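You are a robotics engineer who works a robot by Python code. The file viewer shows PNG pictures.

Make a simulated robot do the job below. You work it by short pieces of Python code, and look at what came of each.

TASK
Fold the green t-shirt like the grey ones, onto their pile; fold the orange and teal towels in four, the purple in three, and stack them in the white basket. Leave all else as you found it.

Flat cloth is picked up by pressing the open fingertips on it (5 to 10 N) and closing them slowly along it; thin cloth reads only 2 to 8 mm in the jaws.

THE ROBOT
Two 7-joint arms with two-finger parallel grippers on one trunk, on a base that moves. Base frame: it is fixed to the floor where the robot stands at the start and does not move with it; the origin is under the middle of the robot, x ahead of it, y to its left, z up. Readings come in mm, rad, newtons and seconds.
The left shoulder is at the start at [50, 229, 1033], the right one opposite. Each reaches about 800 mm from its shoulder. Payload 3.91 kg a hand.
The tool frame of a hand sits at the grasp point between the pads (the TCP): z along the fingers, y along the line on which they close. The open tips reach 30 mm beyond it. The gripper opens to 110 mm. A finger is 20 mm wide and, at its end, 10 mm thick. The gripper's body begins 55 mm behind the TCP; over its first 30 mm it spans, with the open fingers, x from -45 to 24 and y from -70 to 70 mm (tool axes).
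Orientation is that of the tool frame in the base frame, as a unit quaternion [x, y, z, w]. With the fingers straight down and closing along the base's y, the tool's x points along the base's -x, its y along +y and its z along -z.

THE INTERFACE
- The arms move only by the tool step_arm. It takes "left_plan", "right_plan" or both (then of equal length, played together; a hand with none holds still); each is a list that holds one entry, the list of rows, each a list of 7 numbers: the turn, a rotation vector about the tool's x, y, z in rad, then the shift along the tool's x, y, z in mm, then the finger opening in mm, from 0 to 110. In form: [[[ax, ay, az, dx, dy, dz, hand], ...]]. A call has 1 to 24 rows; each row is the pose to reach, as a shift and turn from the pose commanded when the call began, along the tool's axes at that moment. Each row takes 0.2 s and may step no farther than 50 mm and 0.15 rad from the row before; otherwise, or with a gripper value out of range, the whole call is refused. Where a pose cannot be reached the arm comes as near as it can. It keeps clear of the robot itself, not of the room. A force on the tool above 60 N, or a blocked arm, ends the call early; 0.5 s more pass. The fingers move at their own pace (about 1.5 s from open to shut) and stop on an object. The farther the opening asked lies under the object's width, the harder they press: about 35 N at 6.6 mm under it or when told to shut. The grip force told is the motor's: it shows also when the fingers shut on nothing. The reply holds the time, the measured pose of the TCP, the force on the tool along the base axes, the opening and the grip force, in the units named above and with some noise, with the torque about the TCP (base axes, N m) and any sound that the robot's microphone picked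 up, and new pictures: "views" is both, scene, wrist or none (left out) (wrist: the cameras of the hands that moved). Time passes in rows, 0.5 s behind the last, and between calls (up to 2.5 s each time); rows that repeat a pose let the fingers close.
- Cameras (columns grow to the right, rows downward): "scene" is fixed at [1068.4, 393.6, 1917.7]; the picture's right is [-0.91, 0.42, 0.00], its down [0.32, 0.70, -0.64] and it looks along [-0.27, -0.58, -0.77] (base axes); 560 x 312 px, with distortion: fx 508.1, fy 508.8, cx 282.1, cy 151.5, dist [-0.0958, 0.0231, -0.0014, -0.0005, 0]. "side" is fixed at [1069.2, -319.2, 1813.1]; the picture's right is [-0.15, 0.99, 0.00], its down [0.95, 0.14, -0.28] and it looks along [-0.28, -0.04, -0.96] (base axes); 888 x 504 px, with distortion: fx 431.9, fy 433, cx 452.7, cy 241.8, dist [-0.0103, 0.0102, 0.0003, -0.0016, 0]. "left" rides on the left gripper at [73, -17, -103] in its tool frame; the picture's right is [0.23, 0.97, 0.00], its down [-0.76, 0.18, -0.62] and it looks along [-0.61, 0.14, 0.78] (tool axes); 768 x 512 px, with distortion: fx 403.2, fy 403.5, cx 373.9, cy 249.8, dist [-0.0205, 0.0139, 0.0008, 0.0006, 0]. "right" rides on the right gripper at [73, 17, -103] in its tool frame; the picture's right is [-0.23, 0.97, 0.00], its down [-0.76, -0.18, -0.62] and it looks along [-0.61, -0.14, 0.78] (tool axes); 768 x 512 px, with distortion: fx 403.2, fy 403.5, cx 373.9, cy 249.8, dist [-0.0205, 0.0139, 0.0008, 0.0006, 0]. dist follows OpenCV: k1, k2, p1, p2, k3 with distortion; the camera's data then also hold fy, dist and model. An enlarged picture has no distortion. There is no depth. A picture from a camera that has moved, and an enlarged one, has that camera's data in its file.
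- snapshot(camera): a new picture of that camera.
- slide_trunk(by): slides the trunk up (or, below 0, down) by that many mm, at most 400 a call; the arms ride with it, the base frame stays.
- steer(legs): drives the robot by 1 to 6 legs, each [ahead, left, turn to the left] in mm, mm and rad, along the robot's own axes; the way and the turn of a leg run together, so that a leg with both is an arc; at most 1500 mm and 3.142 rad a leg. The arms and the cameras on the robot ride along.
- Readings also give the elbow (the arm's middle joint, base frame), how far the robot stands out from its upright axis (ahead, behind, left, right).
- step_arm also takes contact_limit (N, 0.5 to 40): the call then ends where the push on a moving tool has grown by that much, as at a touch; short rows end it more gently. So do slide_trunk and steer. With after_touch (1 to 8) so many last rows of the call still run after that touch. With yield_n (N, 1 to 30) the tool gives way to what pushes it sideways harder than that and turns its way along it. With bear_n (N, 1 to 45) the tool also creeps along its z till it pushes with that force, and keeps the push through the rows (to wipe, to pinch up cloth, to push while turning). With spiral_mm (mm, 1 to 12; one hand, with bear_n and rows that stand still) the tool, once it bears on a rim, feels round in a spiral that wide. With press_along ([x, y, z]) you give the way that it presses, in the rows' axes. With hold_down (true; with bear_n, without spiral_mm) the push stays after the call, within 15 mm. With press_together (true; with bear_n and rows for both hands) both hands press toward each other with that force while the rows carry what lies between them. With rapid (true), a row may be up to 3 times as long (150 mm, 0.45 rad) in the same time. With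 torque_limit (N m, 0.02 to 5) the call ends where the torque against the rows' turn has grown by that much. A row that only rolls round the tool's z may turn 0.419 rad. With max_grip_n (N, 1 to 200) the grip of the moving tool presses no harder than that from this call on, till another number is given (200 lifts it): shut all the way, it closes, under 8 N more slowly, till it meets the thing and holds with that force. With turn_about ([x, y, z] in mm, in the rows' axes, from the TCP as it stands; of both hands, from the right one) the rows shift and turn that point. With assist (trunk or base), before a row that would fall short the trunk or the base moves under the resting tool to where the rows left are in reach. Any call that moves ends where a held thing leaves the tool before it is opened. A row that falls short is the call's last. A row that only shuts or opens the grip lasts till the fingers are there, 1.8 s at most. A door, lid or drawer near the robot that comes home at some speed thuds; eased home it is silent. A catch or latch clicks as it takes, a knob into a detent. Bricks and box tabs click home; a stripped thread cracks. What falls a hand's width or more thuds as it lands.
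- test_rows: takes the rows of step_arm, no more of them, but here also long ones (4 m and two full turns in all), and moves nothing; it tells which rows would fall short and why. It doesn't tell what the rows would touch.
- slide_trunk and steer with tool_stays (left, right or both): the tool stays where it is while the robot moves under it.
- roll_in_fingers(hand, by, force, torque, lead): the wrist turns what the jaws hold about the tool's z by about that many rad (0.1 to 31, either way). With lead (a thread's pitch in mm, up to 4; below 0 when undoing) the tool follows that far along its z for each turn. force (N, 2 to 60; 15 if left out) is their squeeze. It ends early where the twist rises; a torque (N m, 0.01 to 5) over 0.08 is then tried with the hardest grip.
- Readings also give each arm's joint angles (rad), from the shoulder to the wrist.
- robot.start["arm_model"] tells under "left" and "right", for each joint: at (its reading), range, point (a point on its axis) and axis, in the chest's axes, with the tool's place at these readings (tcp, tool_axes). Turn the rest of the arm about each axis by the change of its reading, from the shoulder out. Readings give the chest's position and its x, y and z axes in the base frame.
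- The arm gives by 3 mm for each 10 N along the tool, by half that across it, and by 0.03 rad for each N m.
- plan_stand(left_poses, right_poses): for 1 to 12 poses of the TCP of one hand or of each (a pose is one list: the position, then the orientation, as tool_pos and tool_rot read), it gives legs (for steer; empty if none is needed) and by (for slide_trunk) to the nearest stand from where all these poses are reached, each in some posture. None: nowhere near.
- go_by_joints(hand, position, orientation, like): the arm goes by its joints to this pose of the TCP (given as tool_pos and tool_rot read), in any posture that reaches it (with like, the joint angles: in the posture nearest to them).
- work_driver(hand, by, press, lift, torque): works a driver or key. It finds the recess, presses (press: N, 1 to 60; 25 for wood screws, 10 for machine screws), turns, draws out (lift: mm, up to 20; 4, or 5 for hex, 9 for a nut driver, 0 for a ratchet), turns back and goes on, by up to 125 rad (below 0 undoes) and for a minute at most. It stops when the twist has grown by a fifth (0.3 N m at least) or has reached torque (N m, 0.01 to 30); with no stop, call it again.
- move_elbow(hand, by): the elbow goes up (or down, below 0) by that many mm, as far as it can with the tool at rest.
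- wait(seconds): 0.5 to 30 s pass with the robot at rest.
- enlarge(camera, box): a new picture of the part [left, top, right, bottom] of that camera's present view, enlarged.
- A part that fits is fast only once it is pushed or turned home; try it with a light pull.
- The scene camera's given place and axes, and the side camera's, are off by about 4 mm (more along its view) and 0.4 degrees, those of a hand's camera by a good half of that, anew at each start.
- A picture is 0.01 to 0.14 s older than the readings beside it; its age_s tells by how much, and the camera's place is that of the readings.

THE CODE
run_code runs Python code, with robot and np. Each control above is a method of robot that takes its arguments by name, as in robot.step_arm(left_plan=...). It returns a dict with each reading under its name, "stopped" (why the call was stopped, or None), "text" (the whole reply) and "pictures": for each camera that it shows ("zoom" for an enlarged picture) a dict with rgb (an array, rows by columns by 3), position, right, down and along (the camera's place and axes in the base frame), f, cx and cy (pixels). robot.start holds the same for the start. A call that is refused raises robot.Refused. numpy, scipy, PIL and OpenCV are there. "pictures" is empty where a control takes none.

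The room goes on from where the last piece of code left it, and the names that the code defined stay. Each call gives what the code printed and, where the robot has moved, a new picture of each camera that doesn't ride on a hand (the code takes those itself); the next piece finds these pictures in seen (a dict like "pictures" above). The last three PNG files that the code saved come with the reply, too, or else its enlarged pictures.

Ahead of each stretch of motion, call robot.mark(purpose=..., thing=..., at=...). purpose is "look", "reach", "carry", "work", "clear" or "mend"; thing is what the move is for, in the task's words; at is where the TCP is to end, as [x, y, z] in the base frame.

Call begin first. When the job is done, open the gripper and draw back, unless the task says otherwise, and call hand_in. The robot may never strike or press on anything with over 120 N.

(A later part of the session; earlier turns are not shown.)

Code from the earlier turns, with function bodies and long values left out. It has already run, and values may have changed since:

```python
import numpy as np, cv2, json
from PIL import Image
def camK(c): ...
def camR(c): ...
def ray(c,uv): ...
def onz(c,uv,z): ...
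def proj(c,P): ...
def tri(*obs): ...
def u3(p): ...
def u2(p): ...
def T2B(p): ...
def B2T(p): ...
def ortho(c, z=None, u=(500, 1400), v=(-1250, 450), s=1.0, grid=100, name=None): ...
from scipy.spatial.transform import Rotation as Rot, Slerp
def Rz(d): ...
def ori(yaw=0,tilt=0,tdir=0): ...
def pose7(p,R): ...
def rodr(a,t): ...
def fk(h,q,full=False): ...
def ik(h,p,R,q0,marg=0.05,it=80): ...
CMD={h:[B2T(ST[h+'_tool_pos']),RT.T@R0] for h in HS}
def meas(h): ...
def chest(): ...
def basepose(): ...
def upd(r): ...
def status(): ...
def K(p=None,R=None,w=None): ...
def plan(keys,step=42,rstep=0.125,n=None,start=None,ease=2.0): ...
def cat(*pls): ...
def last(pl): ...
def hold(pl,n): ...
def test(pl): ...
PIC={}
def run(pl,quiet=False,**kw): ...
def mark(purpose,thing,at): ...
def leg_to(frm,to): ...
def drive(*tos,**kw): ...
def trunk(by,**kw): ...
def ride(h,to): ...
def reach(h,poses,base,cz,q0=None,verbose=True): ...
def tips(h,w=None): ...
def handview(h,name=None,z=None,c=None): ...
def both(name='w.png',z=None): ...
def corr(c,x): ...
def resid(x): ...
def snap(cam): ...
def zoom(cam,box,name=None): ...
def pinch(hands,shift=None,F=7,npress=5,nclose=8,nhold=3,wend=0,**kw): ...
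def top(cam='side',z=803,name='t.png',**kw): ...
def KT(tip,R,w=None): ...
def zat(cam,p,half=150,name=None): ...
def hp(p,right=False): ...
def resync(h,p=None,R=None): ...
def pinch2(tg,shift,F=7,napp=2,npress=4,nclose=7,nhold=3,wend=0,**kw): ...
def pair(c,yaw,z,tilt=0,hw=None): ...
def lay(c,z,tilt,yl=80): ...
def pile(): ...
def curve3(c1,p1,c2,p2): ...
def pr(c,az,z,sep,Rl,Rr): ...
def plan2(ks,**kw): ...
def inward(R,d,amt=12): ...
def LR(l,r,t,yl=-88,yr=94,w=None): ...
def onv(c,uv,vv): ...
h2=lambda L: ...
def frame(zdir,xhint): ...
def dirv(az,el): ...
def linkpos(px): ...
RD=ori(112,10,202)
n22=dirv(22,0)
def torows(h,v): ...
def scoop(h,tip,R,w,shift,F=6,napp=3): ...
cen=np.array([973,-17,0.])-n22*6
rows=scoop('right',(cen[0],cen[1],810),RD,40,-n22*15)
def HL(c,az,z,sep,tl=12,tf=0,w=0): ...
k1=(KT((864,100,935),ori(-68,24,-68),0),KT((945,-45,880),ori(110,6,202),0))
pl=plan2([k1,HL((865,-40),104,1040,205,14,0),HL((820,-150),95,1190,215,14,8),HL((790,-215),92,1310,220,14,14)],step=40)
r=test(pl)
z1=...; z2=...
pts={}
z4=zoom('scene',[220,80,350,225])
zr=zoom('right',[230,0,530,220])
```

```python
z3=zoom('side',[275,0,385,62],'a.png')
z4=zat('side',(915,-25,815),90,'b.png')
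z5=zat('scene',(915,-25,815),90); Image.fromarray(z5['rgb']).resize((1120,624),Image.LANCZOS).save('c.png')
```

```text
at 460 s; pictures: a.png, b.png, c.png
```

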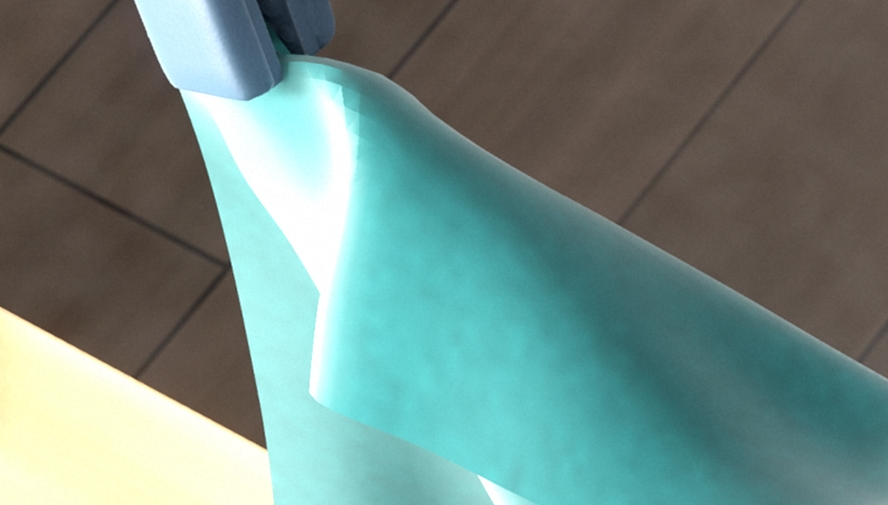

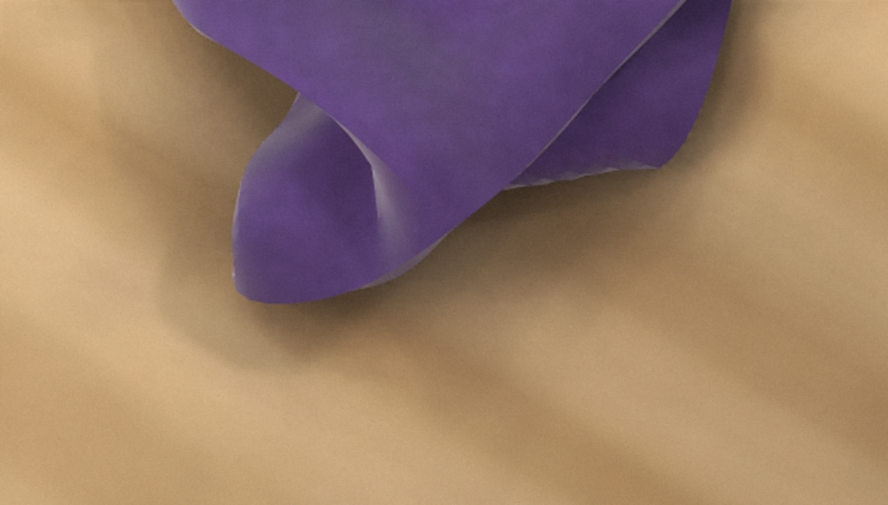

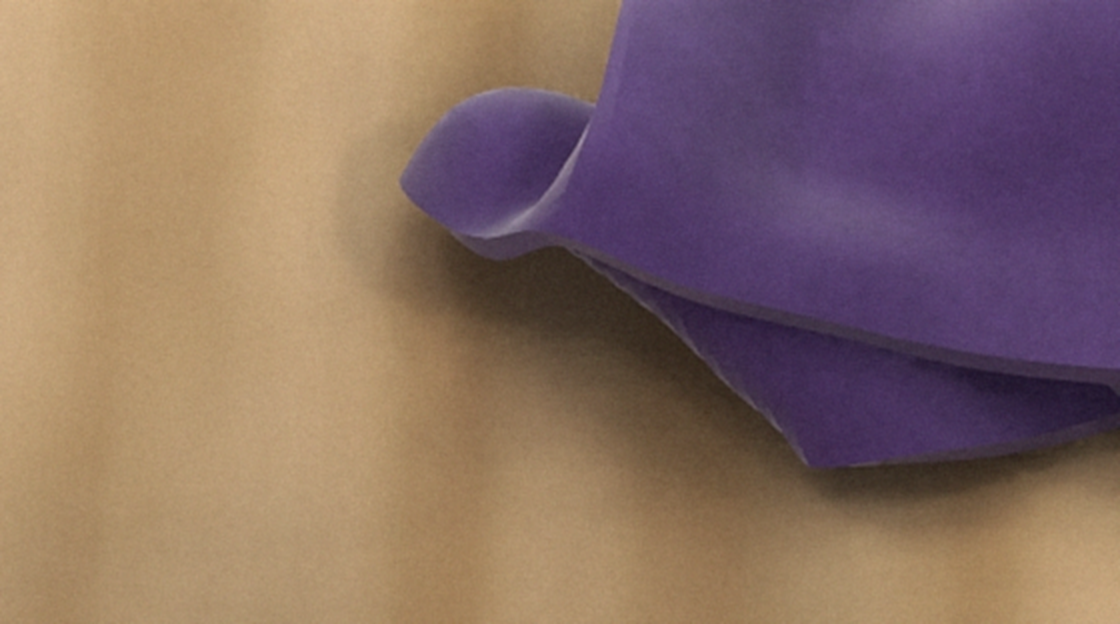

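```python
sd=snap('side')
ray_=lambda c,px:(B2T(np.array(c['position'],float)),B2T(ray(c,px)[0]*1000)/1000)
o,dv=ray_(z1,(217,192)); print([np.round(o+dv*(z-o[2])/dv[2]).tolist() for z in (940,920,900,880)])
reach('left',[(CMD['left'][0],CMD['left'][1])],(412,-265,0),1231); reach('right',[(CMD['right'][0],CMD['right'][1])],(412,-265,0),1231)
r=drive((412,-265,0),tool_stays='both')
```

```text
[[831.0, -417.0, 940.0], [824.0, -430.0, 920.0], [818.0, -442.0, 900.0], [812.0, -454.0, 880.0]]
left [ 778.9  -98.1 1338.2] err 0.1 0.0 q [1.92, 0.77, -0.98, 1.87, 1.97, -1.95, -0.28] elbow [ 677.4  168.4 1322.1] d 394 
right [ 785.1 -332.3 1335.9] err 0.0 0.0 q [2.63, 0.55, -1.91, 1.78, 2.38, -1.35, -0.51] elbow [ 601.2 -641.  1466.7] d 415 
t 466.9 stopped: None | base [ 412.7 -263.3    0.3] chest z 1229.4
  left [ 778.5  -95.  1338.2] z-axis [0.25, -0.23, -0.94] w 2.6 grip 34.9 F [ 0.2 -0.3 -0.3] elbow [ 676.5  170.  1322.2] q [1.92, 0.77, -0.97, 1.87, 1.96, -1.96, -0.28]
  right [ 785.8 -327.9 1335.8] z-axis [0.23, 0.25, -0.94] w 4.9 grip 35.5 F [-0.4 -0.1 -0.2] elbow [ 611.5 -639.  1460. ] q [2.6, 0.56, -1.86, 1.78, 2.35, -1.38, -0.48]
  > stops so far: 1
at 467 s; pictures: scene, side
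```

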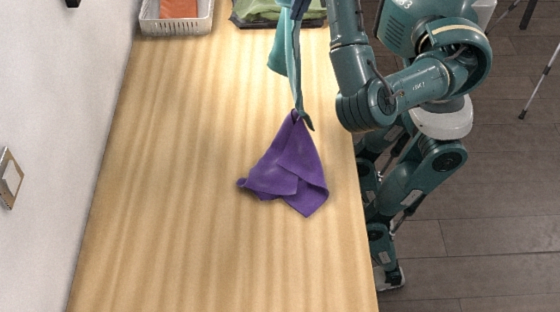

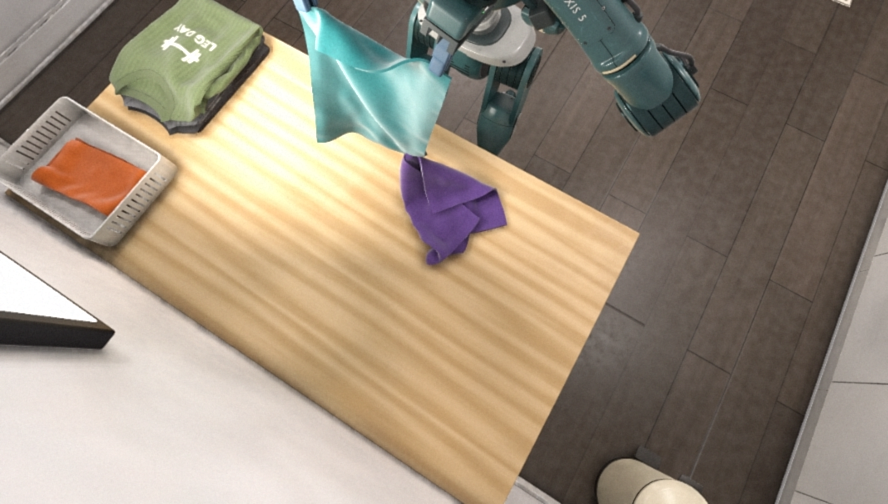

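```python
def H2(l,r,tl=8,tf=0,w=0):
    out=[]
    for s,p in ((1,l),(-1,r)):
        zd=np.array([np.cos(np.radians(tl))*np.sin(np.radians(tf)),-s*np.sin(np.radians(tl)),-np.cos(np.radians(tl))*np.cos(np.radians(tf))])
        out.append(KT(p,frame(zd,(0,s,0)),w))
    return tuple(out)
pl=plan2([H2((672,-215,1282),(668,-452,1228),10,0)],step=30)
r=test(pl)
if 'every row' in r['text']:
    run(pl)
    robot.wait(seconds=0.5)
    z2=zat('scene',(720,-250,900),330); Image.fromarray(z2['rgb']).resize((1120,624),Image.LANCZOS).save('b.png')
    z1=zat('side',(700,-300,1000),380,'a.png')
    both('w.png')
```

```text
test(9 rows): every row is in reach
t 470.2 stopped: None | base [ 412.5 -263.4    0.3] chest z 1229.8
  left [ 672.6 -210.8 1310.5] z-axis [0.01, -0.17, -0.99] w 2.6 grip 34.6 F [ 0.1 -0.2 -0.1] elbow [ 692.1  101.9 1388. ] q [2.14, 0.51, -1.2, 1.98, 2.3, -1.73, 0.12]
  right [ 668.2 -457.1 1258.3] z-axis [0.0, 0.17, -0.99] w 4.9 grip 35.4 F [-0.3  0.5 -0.1] elbow [ 556.1 -755.3 1365. ] q [2.58, 1.08, -1.79, 2.26, 2.42, -1.64, -0.34]
  > left joints allow a turn about the tool's z of: [3.316, -3.491]
  > right joints allow a turn about the tool's z of: [3.491, -2.793]
  > stops so far: 1
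at 471 s; pictures: scene, side, b.png, a.png, w.png
```

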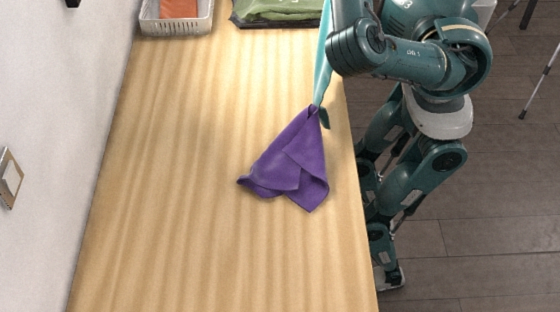

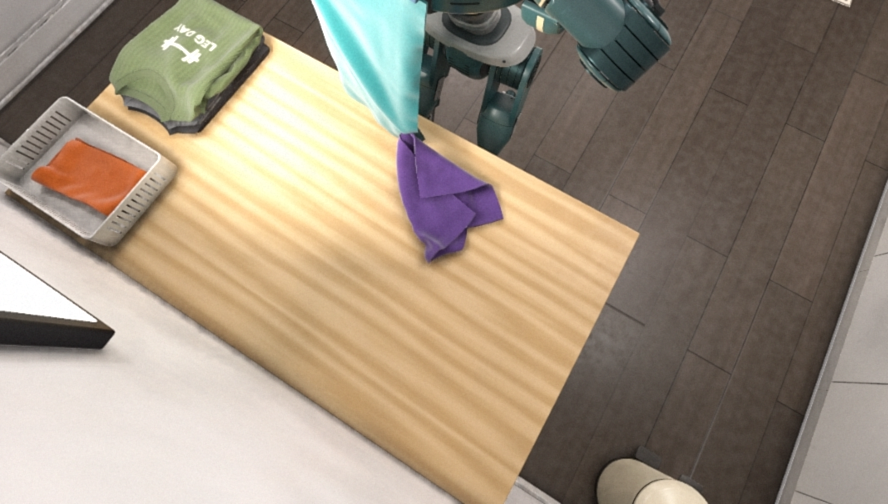

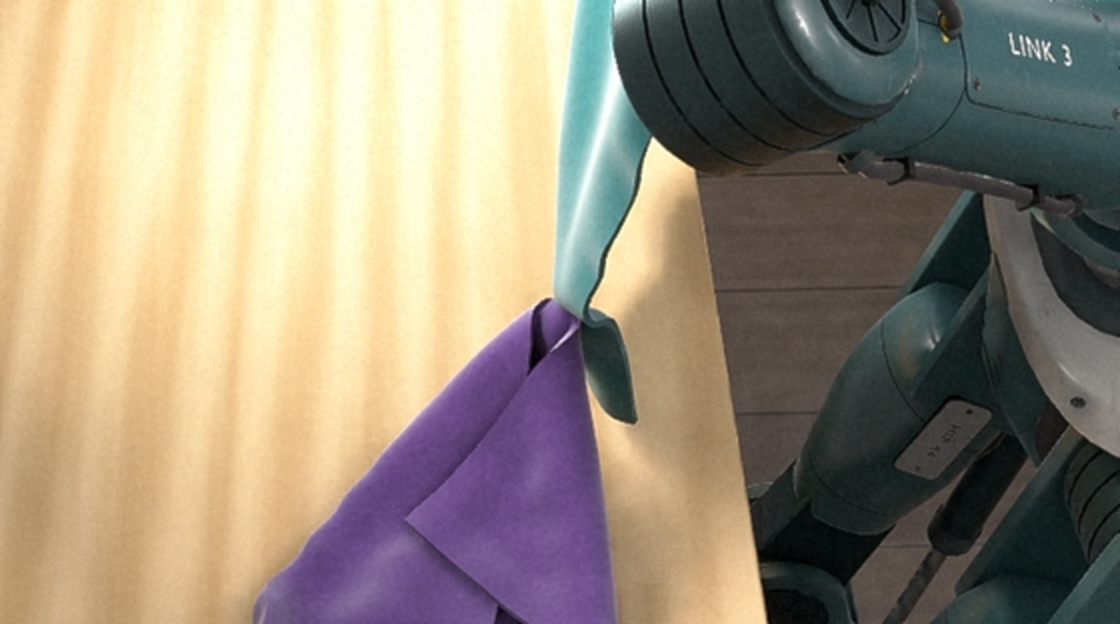

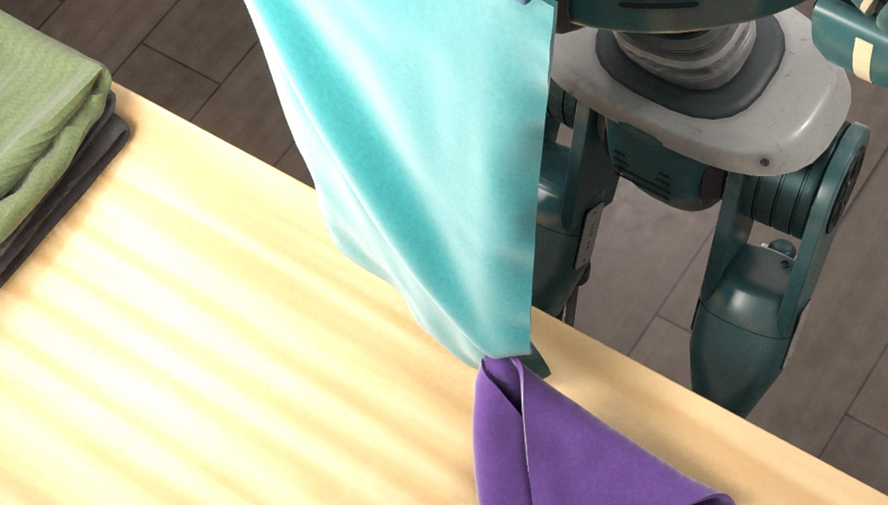

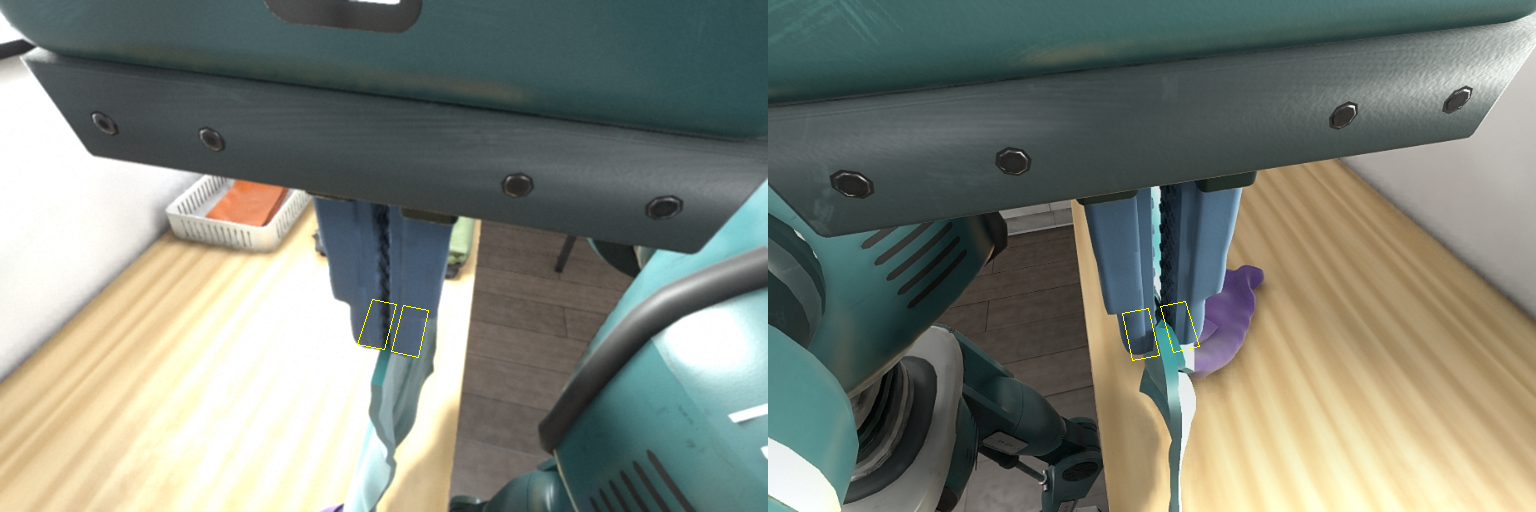

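```python
def T2(u,z,tf,vl=-218,dv=237,dz=54,du=0,tl=10): return H2((u,vl,z),(u+du,vl-dv,z-dz),tl,tf)
pl=plan2([T2(674,1250,-2),T2(735,1232,-6),T2(830,1140,-8,-222),T2(925,1040,0,-226)],step=30)
r=test(pl)
if 'every row' in r['text']:
    run(pl)
    z2=zat('scene',(790,-300,850),300); Image.fromarray(z2['rgb']).resize((1120,624),Image.LANCZOS).save('b.png')
    z1=zat('side',(800,-300,850),330,'a.png')
    both('w.png')
```

```text
test(15 rows): every row is in reach
t 474.5 stopped: None | base [ 412.6 -263.3    0.3] chest z 1230.8
  left [ 926.3 -219.1 1069.1] z-axis [-0.0, -0.17, -0.99] w 2.6 grip 35.2 F [0. 0. 0.] elbow [ 756.5   61.4 1248.2] q [1.63, 0.37, -1.58, 1.41, 1.71, -1.45, -0.54]
  right [ 925.3 -468.8 1016.3] z-axis [-0.0, 0.17, -0.99] w 4.9 grip 34.7 F [-0.5 -0.   0.2] elbow [ 702.1 -682.6 1288.1] q [1.85, 0.73, -2.07, 1.55, 1.93, -1.16, -0.87]
  > left joints allow a turn about the tool's z of: [2.443, -3.491]
  > right joints allow a turn about the tool's z of: [4.014, -2.094]
  > stops so far: 1
at 475 s; pictures: scene, side, b.png, a.png, w.png
```

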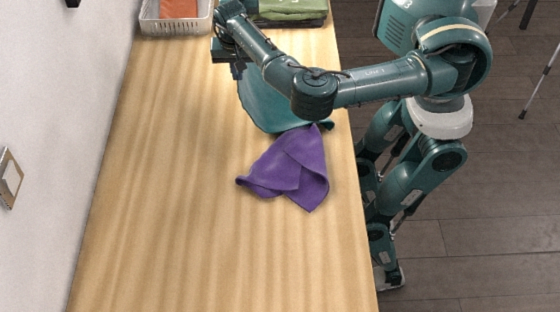

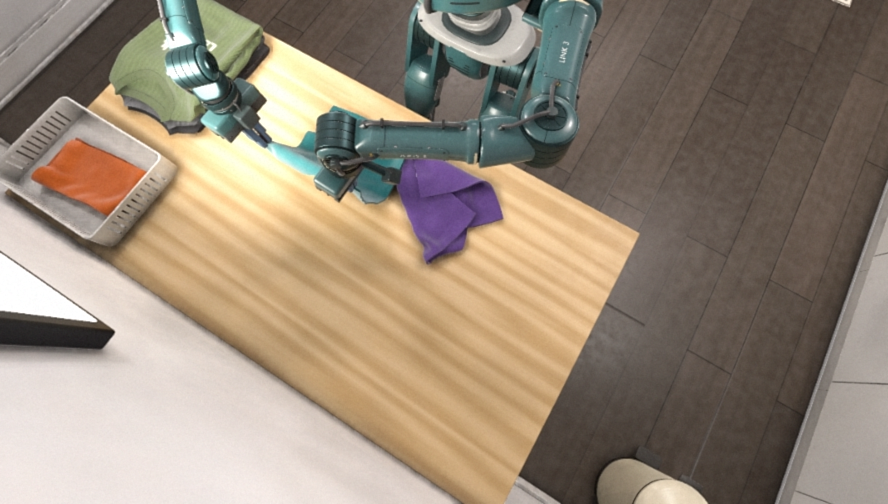

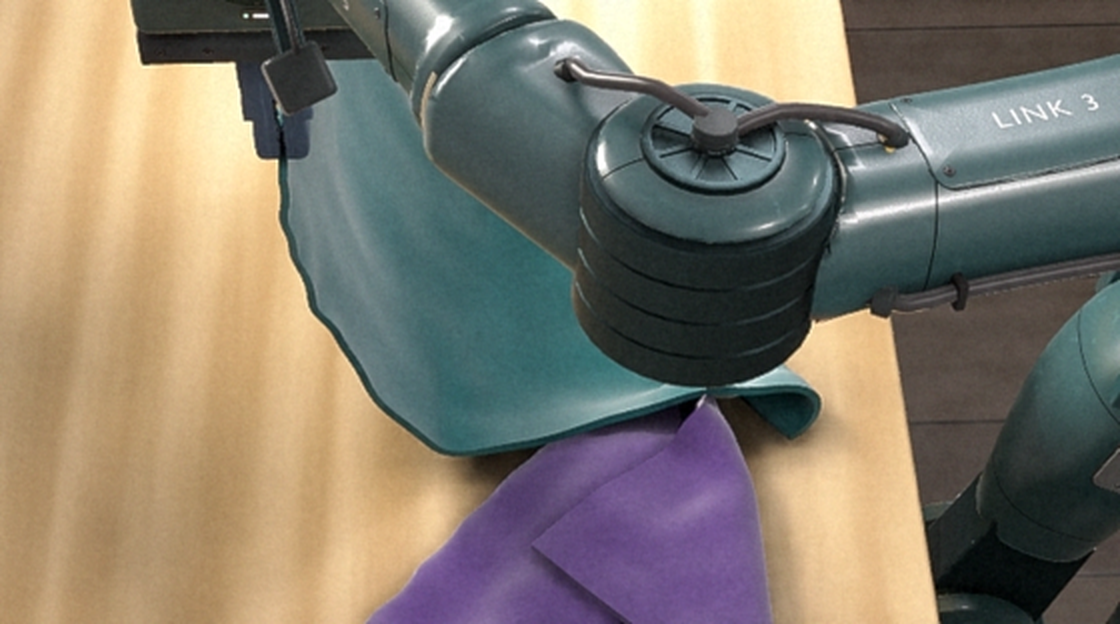

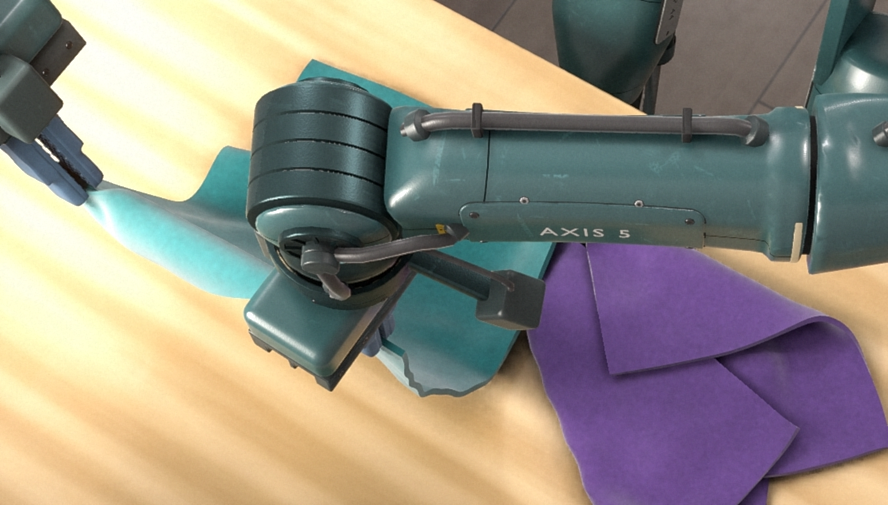

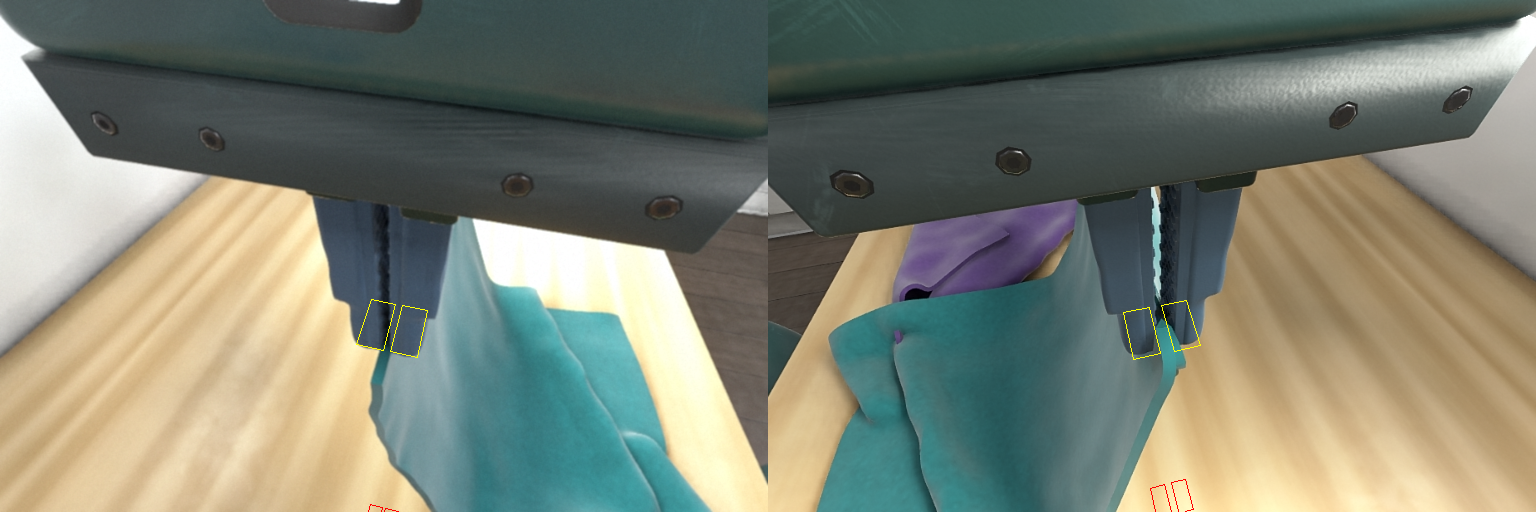

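```python
cl=PIC['left']; cr=PIC['right']
for n,p,z in [('A',(620,315),806),('edge at pleat',(548,310),806),('pleat top',(535,290),822),('edge foot',(497,287),815),('hem',(665,450),806),('hem bump',(640,433),815),('pleat mid',(620,430),822),('pleat',(660,511),825)]: print(n,B2T(onz(cl,hp(p),z)))
P,e=tri((cl,hp((620,315))),(z1,(313,60))); print('A tri',B2T(P),e)
P,e=tri((cl,hp((533,289))),(z1,(224,147))); print('pleat end tri',B2T(P),e)
for n,p,q in [("B' bend",(832,335),(820,400)),('left foot',(1050,275),(455,452))]:
    P,e=tri((cr,hp(p,True)),(z2,np.array(q)/2)); print(n,B2T(P),e)
print('link',B2T(onz(cr,hp((898,337),True),845)))
zl=zoom('left',[60,0,330,240]); Image.fromarray(np.ascontiguousarray(zl['rgb'][::-1,::-1])).save('a.png')
zr=zoom('right',[450,0,768,260]); Image.fromarray(np.ascontiguousarray(zr['rgb'][::-1,::-1])).save('b.png')
```

```text
A [ 704.4 -496.4  806. ]
edge at pleat [ 788.5 -481.9  806. ]
pleat top [ 807.6 -494.7  822. ]
edge foot [ 850.9 -495.1  815. ]
hem [ 694.  -336.9  806. ]
hem bump [ 717.8 -342.5  815. ]
pleat mid [ 738.6 -336.6  822. ]
pleat [ 721.9 -275.   825. ]
A tri [ 696.3 -509.5  793.2] [0.7, 0.7]
pleat end tri [ 801.6 -515.8  804.7] [3.1, 3.1]
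B' bend [ 651.2 -261.1  817.3] [0.7, 0.7]
left foot [ 850.2 -230.4  816.3] [1.6, 1.6]
link [ 731.3 -306.   845. ]
at 475 s; pictures: a.png, b.png
```

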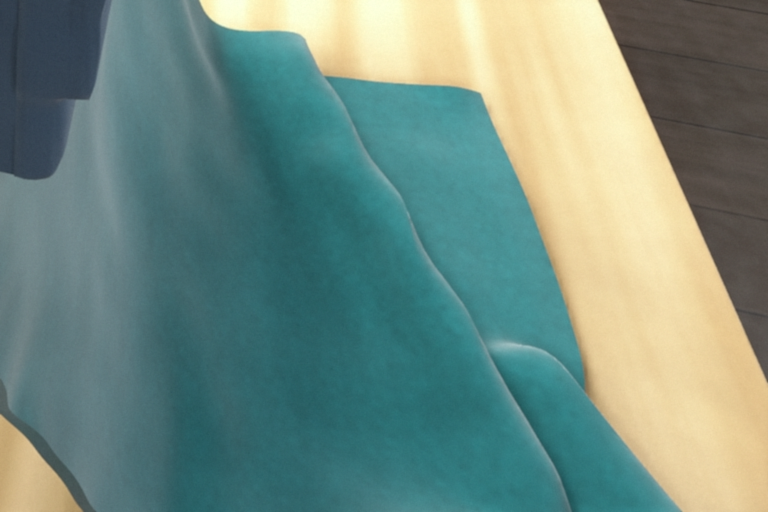

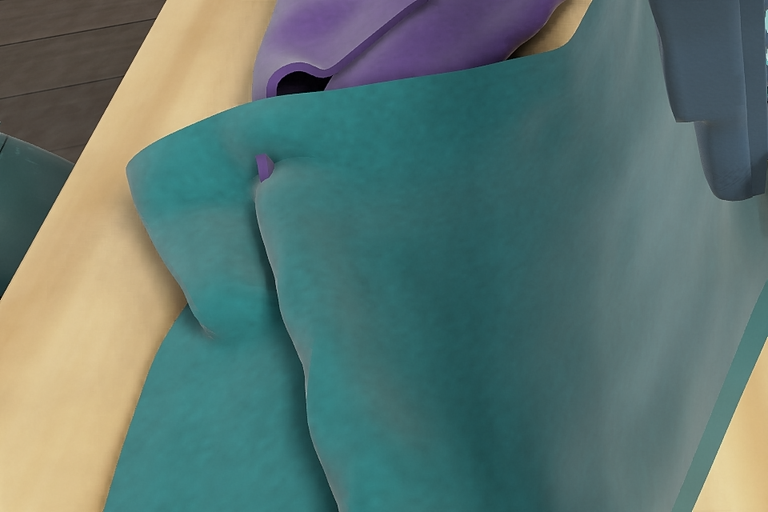

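```python
pl=plan2([T2(1005,1035,-4,-240)],step=22)
r=test(pl)
if 'every row' in r['text']:
    run(pl)
    z2=zat('scene',(830,-300,850),300); Image.fromarray(z2['rgb']).resize((1120,624),Image.LANCZOS).save('b.png')
    z1=zat('side',(830,-330,830),300,'a.png')
    both('w.png')
```

```text
test(6 rows): every row is in reach
t 476.8 stopped: None | base [ 412.6 -263.3    0.3] chest z 1230.5
  left [1006.  -234.8 1064.6] z-axis [-0.07, -0.17, -0.98] w 2.6 grip 35.7 F [0.  0.  0.1] elbow [ 772.1  -30.7 1239. ] q [1.6, 0.07, -1.54, 0.74, 1.74, -1.55, -0.89]
  right [1007.3 -483.7 1011. ] z-axis [-0.06, 0.17, -0.98] w 4.9 grip 34.8 F [-0.5  0.1  0. ] elbow [ 744.2 -621.8 1260. ] q [1.7, 0.5, -2.0, 0.98, 2.06, -1.33, -1.18]
  > left joints allow a turn about the tool's z of: [2.094, -3.84]
  > right joints allow a turn about the tool's z of: [4.363, -1.745]
  > stops so far: 1
at 477 s; pictures: scene, side, b.png, a.png, w.png
```

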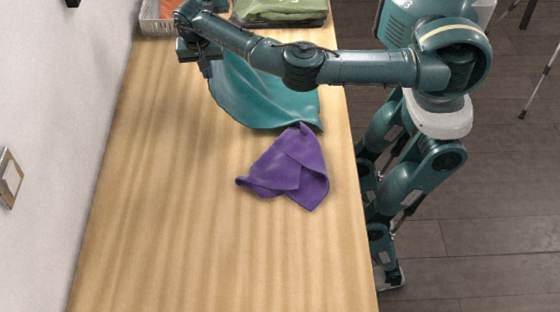

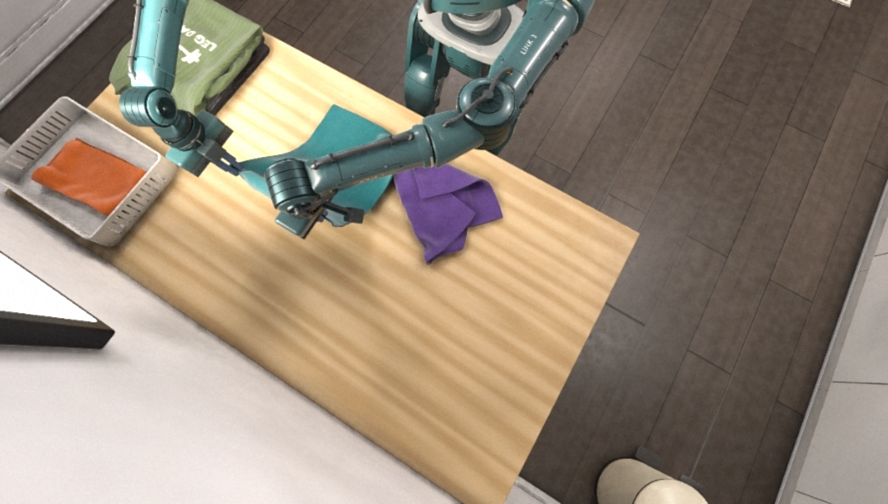

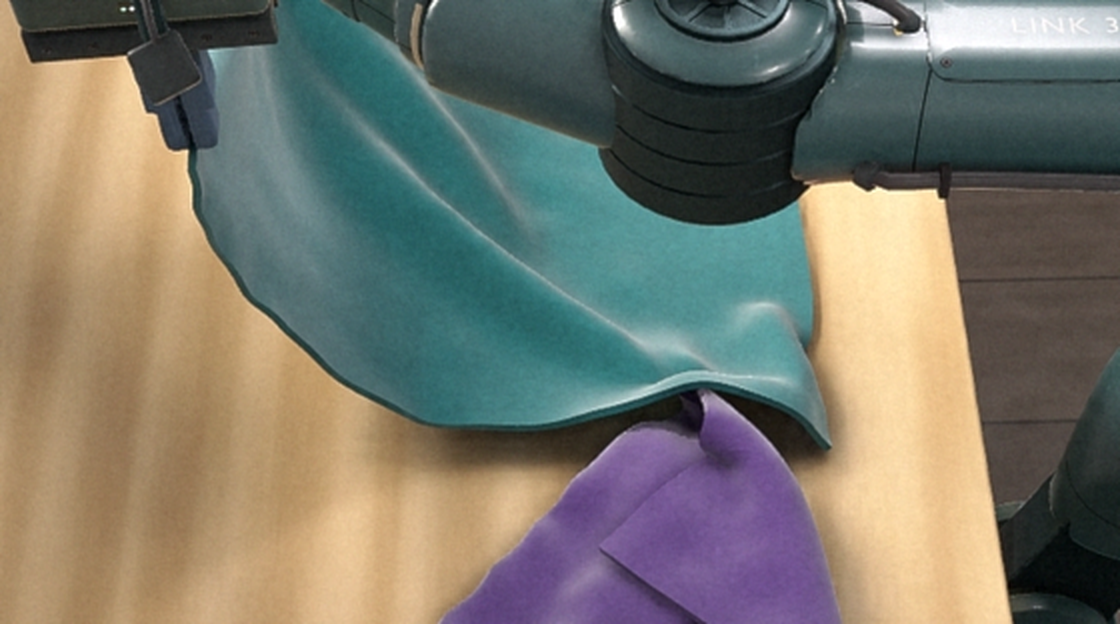

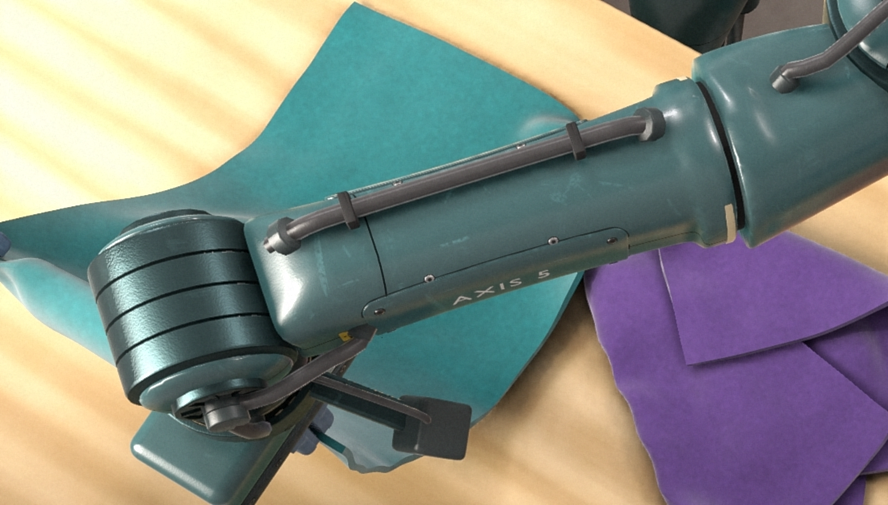

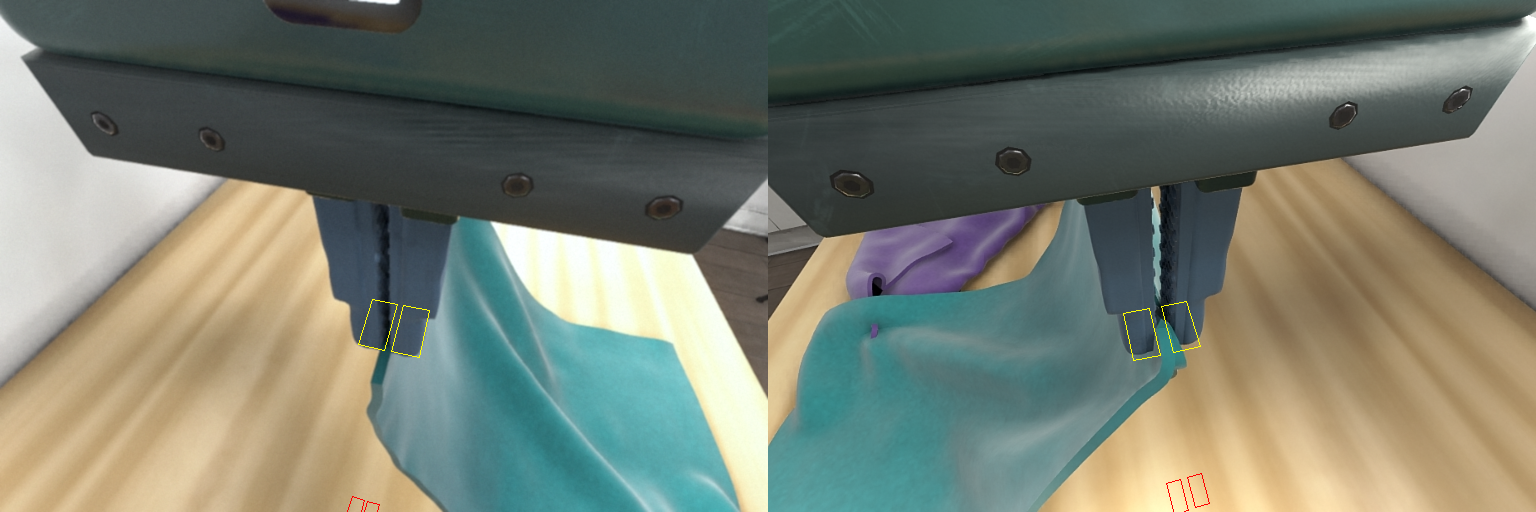

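```python
cl=PIC['left']; cr=PIC['right']
P,e=tri((cl,hp((672,343))),(z1,(357,2))); print('A',B2T(P),e, B2T(onz(z1,(357,2),805)), B2T(onz(cl,hp((672,343)),805)))
print("B'",B2T(onz(z2,np.array((829,447))/2,806)))
print('hem',[np.round(B2T(onz(z1,p,806))).tolist() for p in [(450,45),(540,90),(585,118)]],[np.round(B2T(onz(z2,np.array(p)/2,806))).tolist() for p in [(803,200),(813,300),(812,345)]])
print('right edge',[np.round(B2T(onz(z1,p,806))).tolist() for p in [(325,40),(290,95),(255,142)]])
print('left edge'); curve3(z2,np.array([(790,408),(700,378),(620,405),(530,426),(440,424),(350,385),(250,302),(200,220)])/2,cr,[hp(p,True) for p in [(800,395),(805,350),(830,308),(870,298),(950,292),(1020,281),(1045,255),(1066,205)]])
print('link',[np.round(B2T(onz(cr,hp((875,331),True),z))).tolist() for z in (820,835,850)])
```

```text
A [ 689.3 -515.2  787.6] [1.2, 1.2] [ 695.7 -503.5  805. ] [ 704.4 -498.7  805. ]
B' [ 687.6 -237.8  806. ]
hem [[691.0, -427.0, 806.0], [688.0, -354.0, 806.0], [690.0, -316.0, 806.0]] [[686.0, -432.0, 806.0], [687.0, -349.0, 806.0], [691.0, -314.0, 806.0]]
right edge [[732.0, -504.0, 806.0], [780.0, -500.0, 806.0], [822.0, -499.0, 806.0]]
left edge
[395. 204.] [ 709.5 -240.5  834.7] [0.2, 0.2]
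[350. 189.] [ 757.2 -253.   845.7] [0.4, 0.4]
[310.  202.5] [ 799.6 -248.   832. ] [0.4, 0.4]
[265. 213.] [ 847.3 -244.3  821.7] [0.0, 0.0]
[220. 212.] [ 895.  -246.1  823.1] [0.1, 0.1]
[175.  192.5] [ 939.6 -236.6  864.6] [0.0, 0.0]
[125. 151.] [ 974.3 -258.3  906.6] [13.9, 13.9]
[100. 110.] [ 988.9 -295.   930.9] [24.2, 24.2]
link [[751.0, -272.0, 820.0], [765.0, -288.0, 835.0], [778.0, -304.0, 850.0]]
at 477 s; pictures: none, as the robot has not moved
```

```python
pl=plan2([H2((980,-250,980),(980,-484,926),10,0),H2((905,-258,972),(915,-490,920),10,8),H2((810,-263,912),(842,-492,880),8,18),H2((722,-266,850),(776,-492,834),6,26)],step=28)
r=test(pl)
if 'every row' in r['text']:
    run(pl)
    z2=zat('scene',(800,-330,830),260); Image.fromarray(z2['rgb']).resize((1120,624),Image.LANCZOS).save('b.png')
    z1=zat('side',(800,-350,830),300); ortho(z1,z=815,u=(620,1000),v=(-600,-100),s=2,grid=50,name='t.png')
    both('w.png',z=815)
```

```text
test(16 rows): every row is in reach
t 480.8 stopped: None | base [ 412.9 -263.     0.3] chest z 1229.4
  left [ 709.7 -263.8  876.6] z-axis [0.43, -0.1, -0.9] w 2.6 grip 34.6 F [ 0.5 -0.1 -0.1] elbow [ 755.4   12.1 1139. ] q [1.3, 0.2, -2.06, 2.15, 0.59, -1.45, 0.6]
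  right [ 763.4 -496.9  861.2] z-axis [0.43, 0.1, -0.89] w 4.8 grip 35.3 F [-0.3 -0.   0.1] elbow [ 607.5 -764.3 1186. ] q [1.35, 1.13, -2.15, 2.27, 0.4, -0.92, 0.04]
  > left joints allow a turn about the tool's z of: [4.363, -3.491]
  > right joints allow a turn about the tool's z of: [3.316, -3.316]
  > stops so far: 1
at 481 s; pictures: scene, side, b.png, t.png, w.png
```

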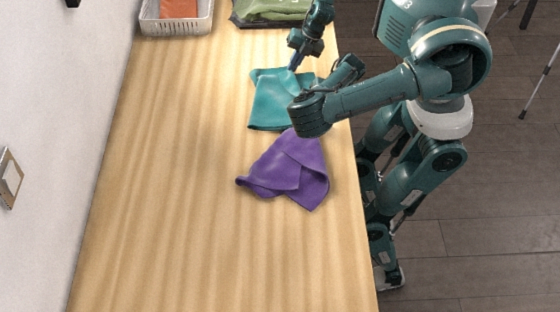

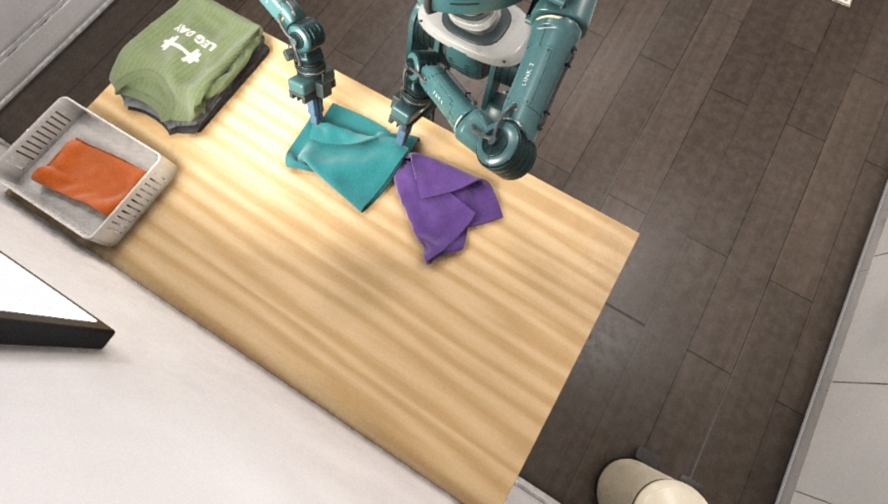

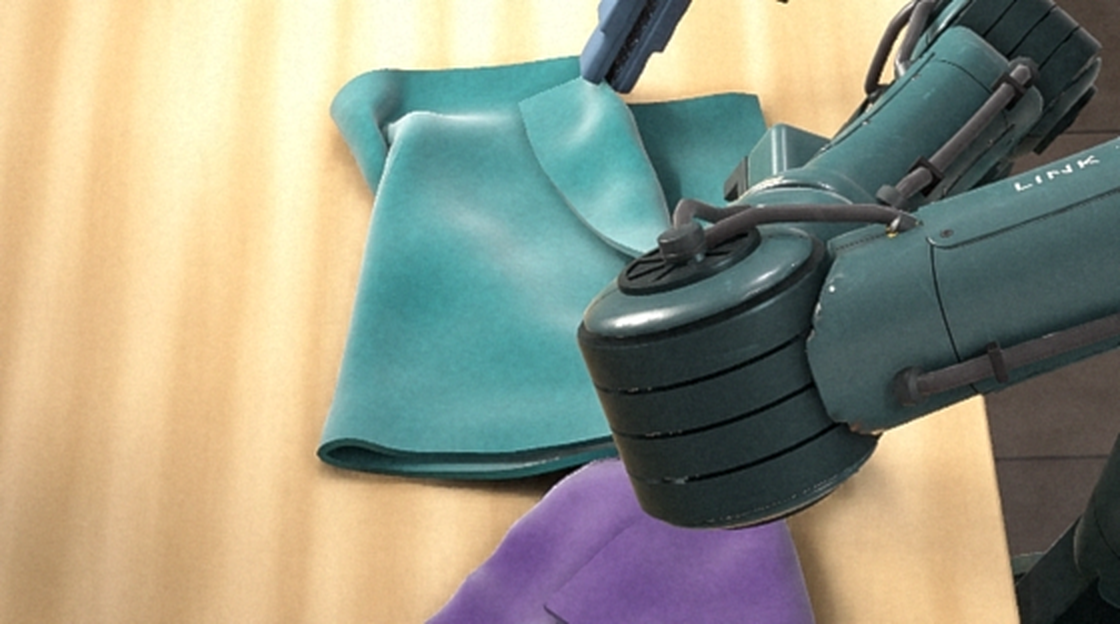

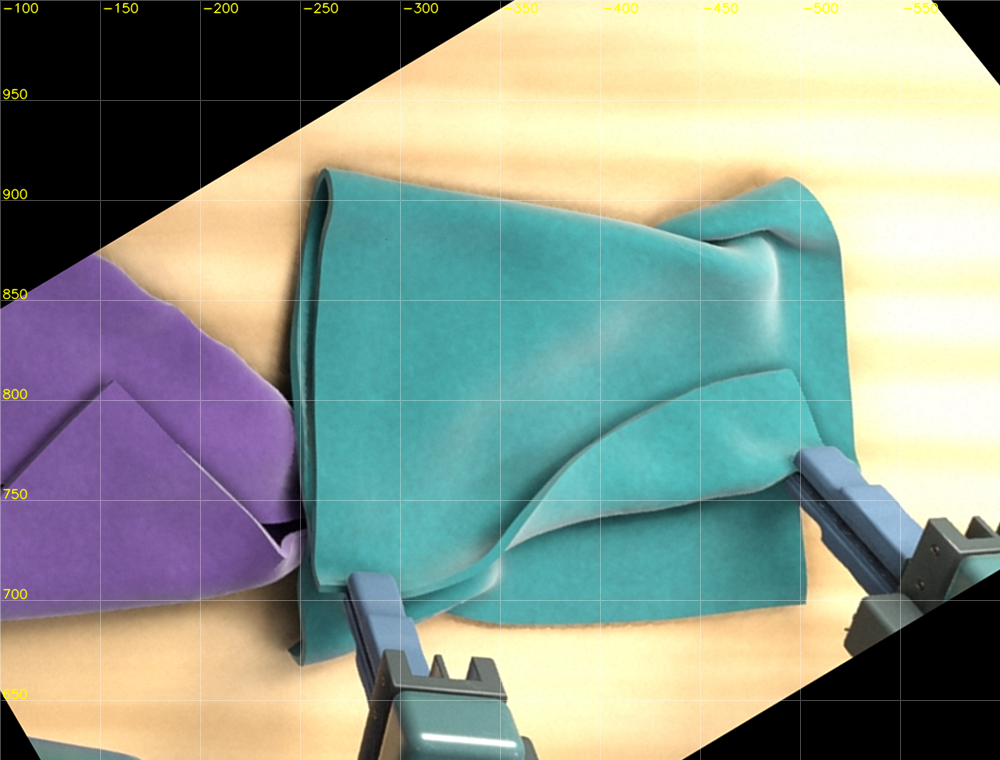

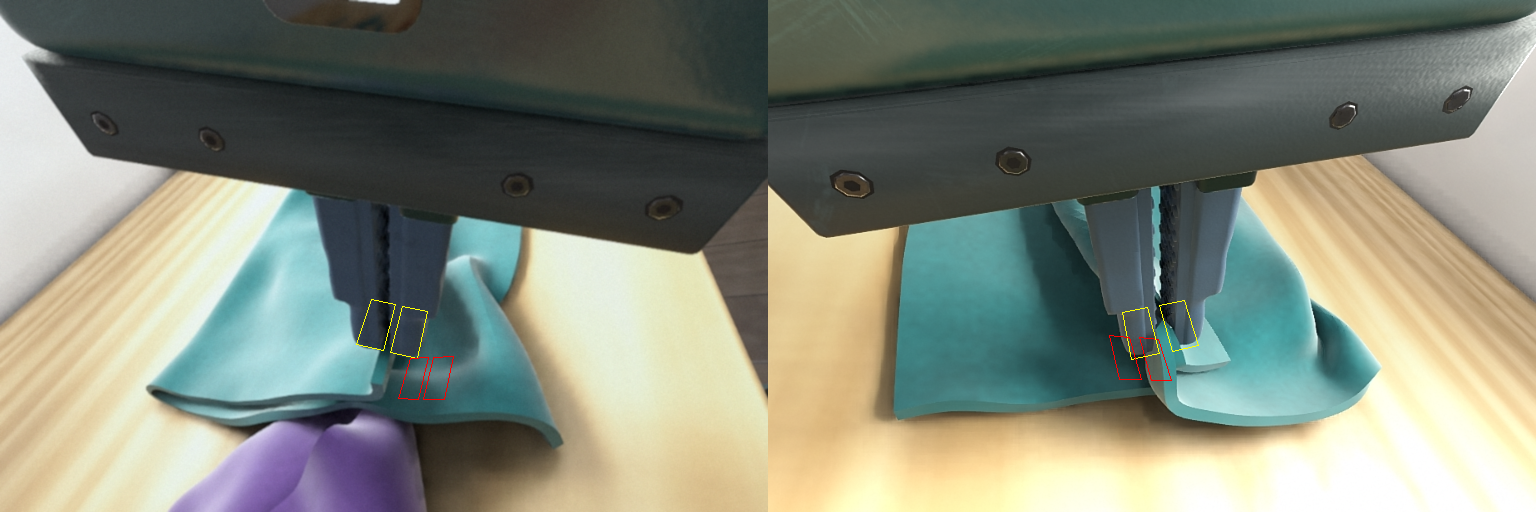

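```python
z1=zat('side',(875,-470,820),110,'a.png'); z2=zat('scene',(875,-470,820),100); Image.fromarray(z2['rgb']).resize((1120,624),Image.LANCZOS).save('b.png')
zr=zoom('right',[100,40,400,300]); Image.fromarray(np.ascontiguousarray(zr['rgb'][::-1,::-1])).save('c.png')
```

```text
at 481 s; pictures: a.png, b.png, c.png
```

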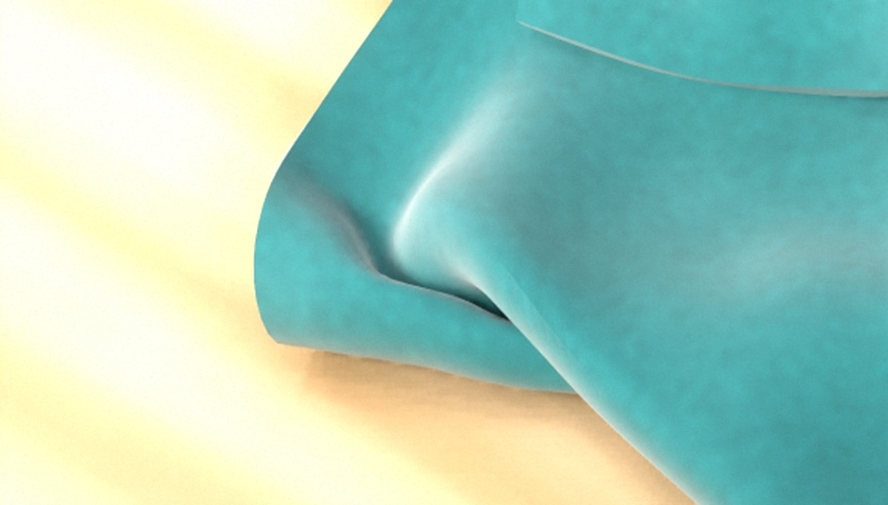

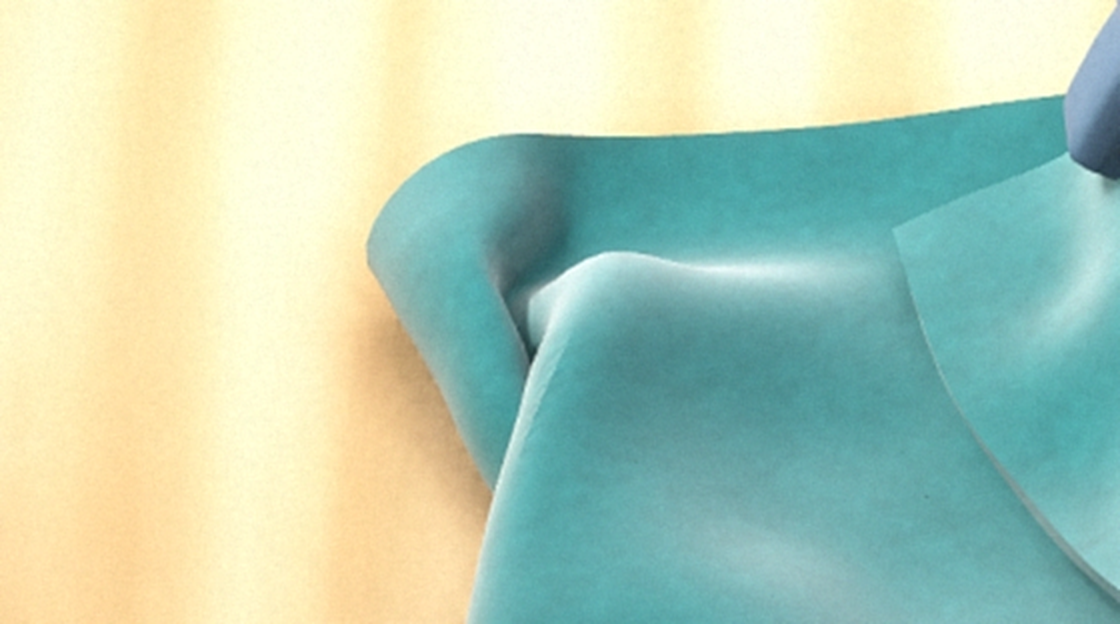

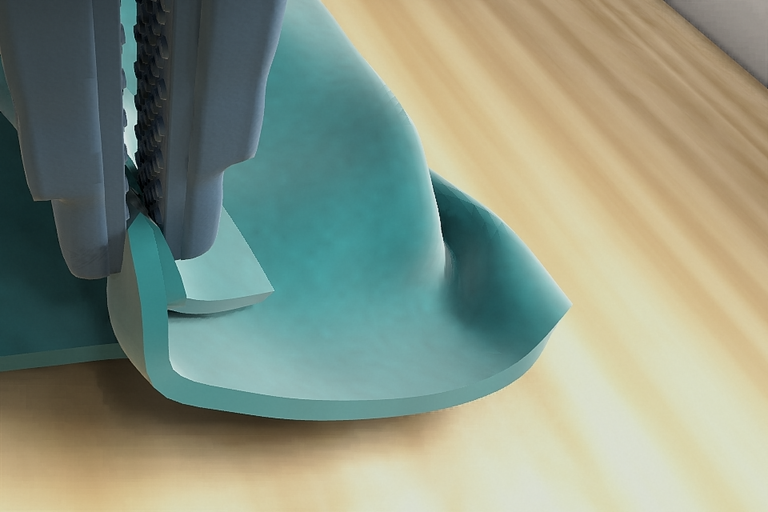

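```python
pl=plan2([H2((815,-266,950),(842,-494,925),8,14),H2((912,-266,1062),(912,-503,1020),6,0)],step=30)
r=test(pl)
if 'every row' in r['text']:
    mark('mend','teal towel',(776,-492,861))
    run(pl)
    z2=zat('scene',(850,-350,880),260); Image.fromarray(z2['rgb']).resize((1120,624),Image.LANCZOS).save('b.png')
    z1=zat('side',(850,-380,880),260,'a.png')
    both('w.png',z=815)
```

```text
test(12 rows): every row is in reach
t 483.9 stopped: None | base [ 412.8 -263.     0.3] chest z 1229.8
  left [ 911.8 -263.3 1092.1] z-axis [0.0, -0.1, -0.99] w 2.6 grip 35.3 F [ 0.2 -0.  -0.1] elbow [ 765.8   18.6 1266.1] q [1.69, 0.23, -1.58, 1.36, 1.72, -1.52, -0.43]
  right [ 912.8 -506.6 1050.4] z-axis [0.0, 0.1, -0.99] w 4.8 grip 35.0 F [-0.4  0.2 -0.1] elbow [ 678.3 -711.  1282. ] q [1.84, 0.85, -1.92, 1.62, 1.82, -1.34, -0.85]
  > left joints allow a turn about the tool's z of: [2.443, -3.491]
  > right joints allow a turn about the tool's z of: [4.014, -2.094]
  > stops so far: 1
at 484 s; pictures: scene, side, b.png, a.png, w.png
```

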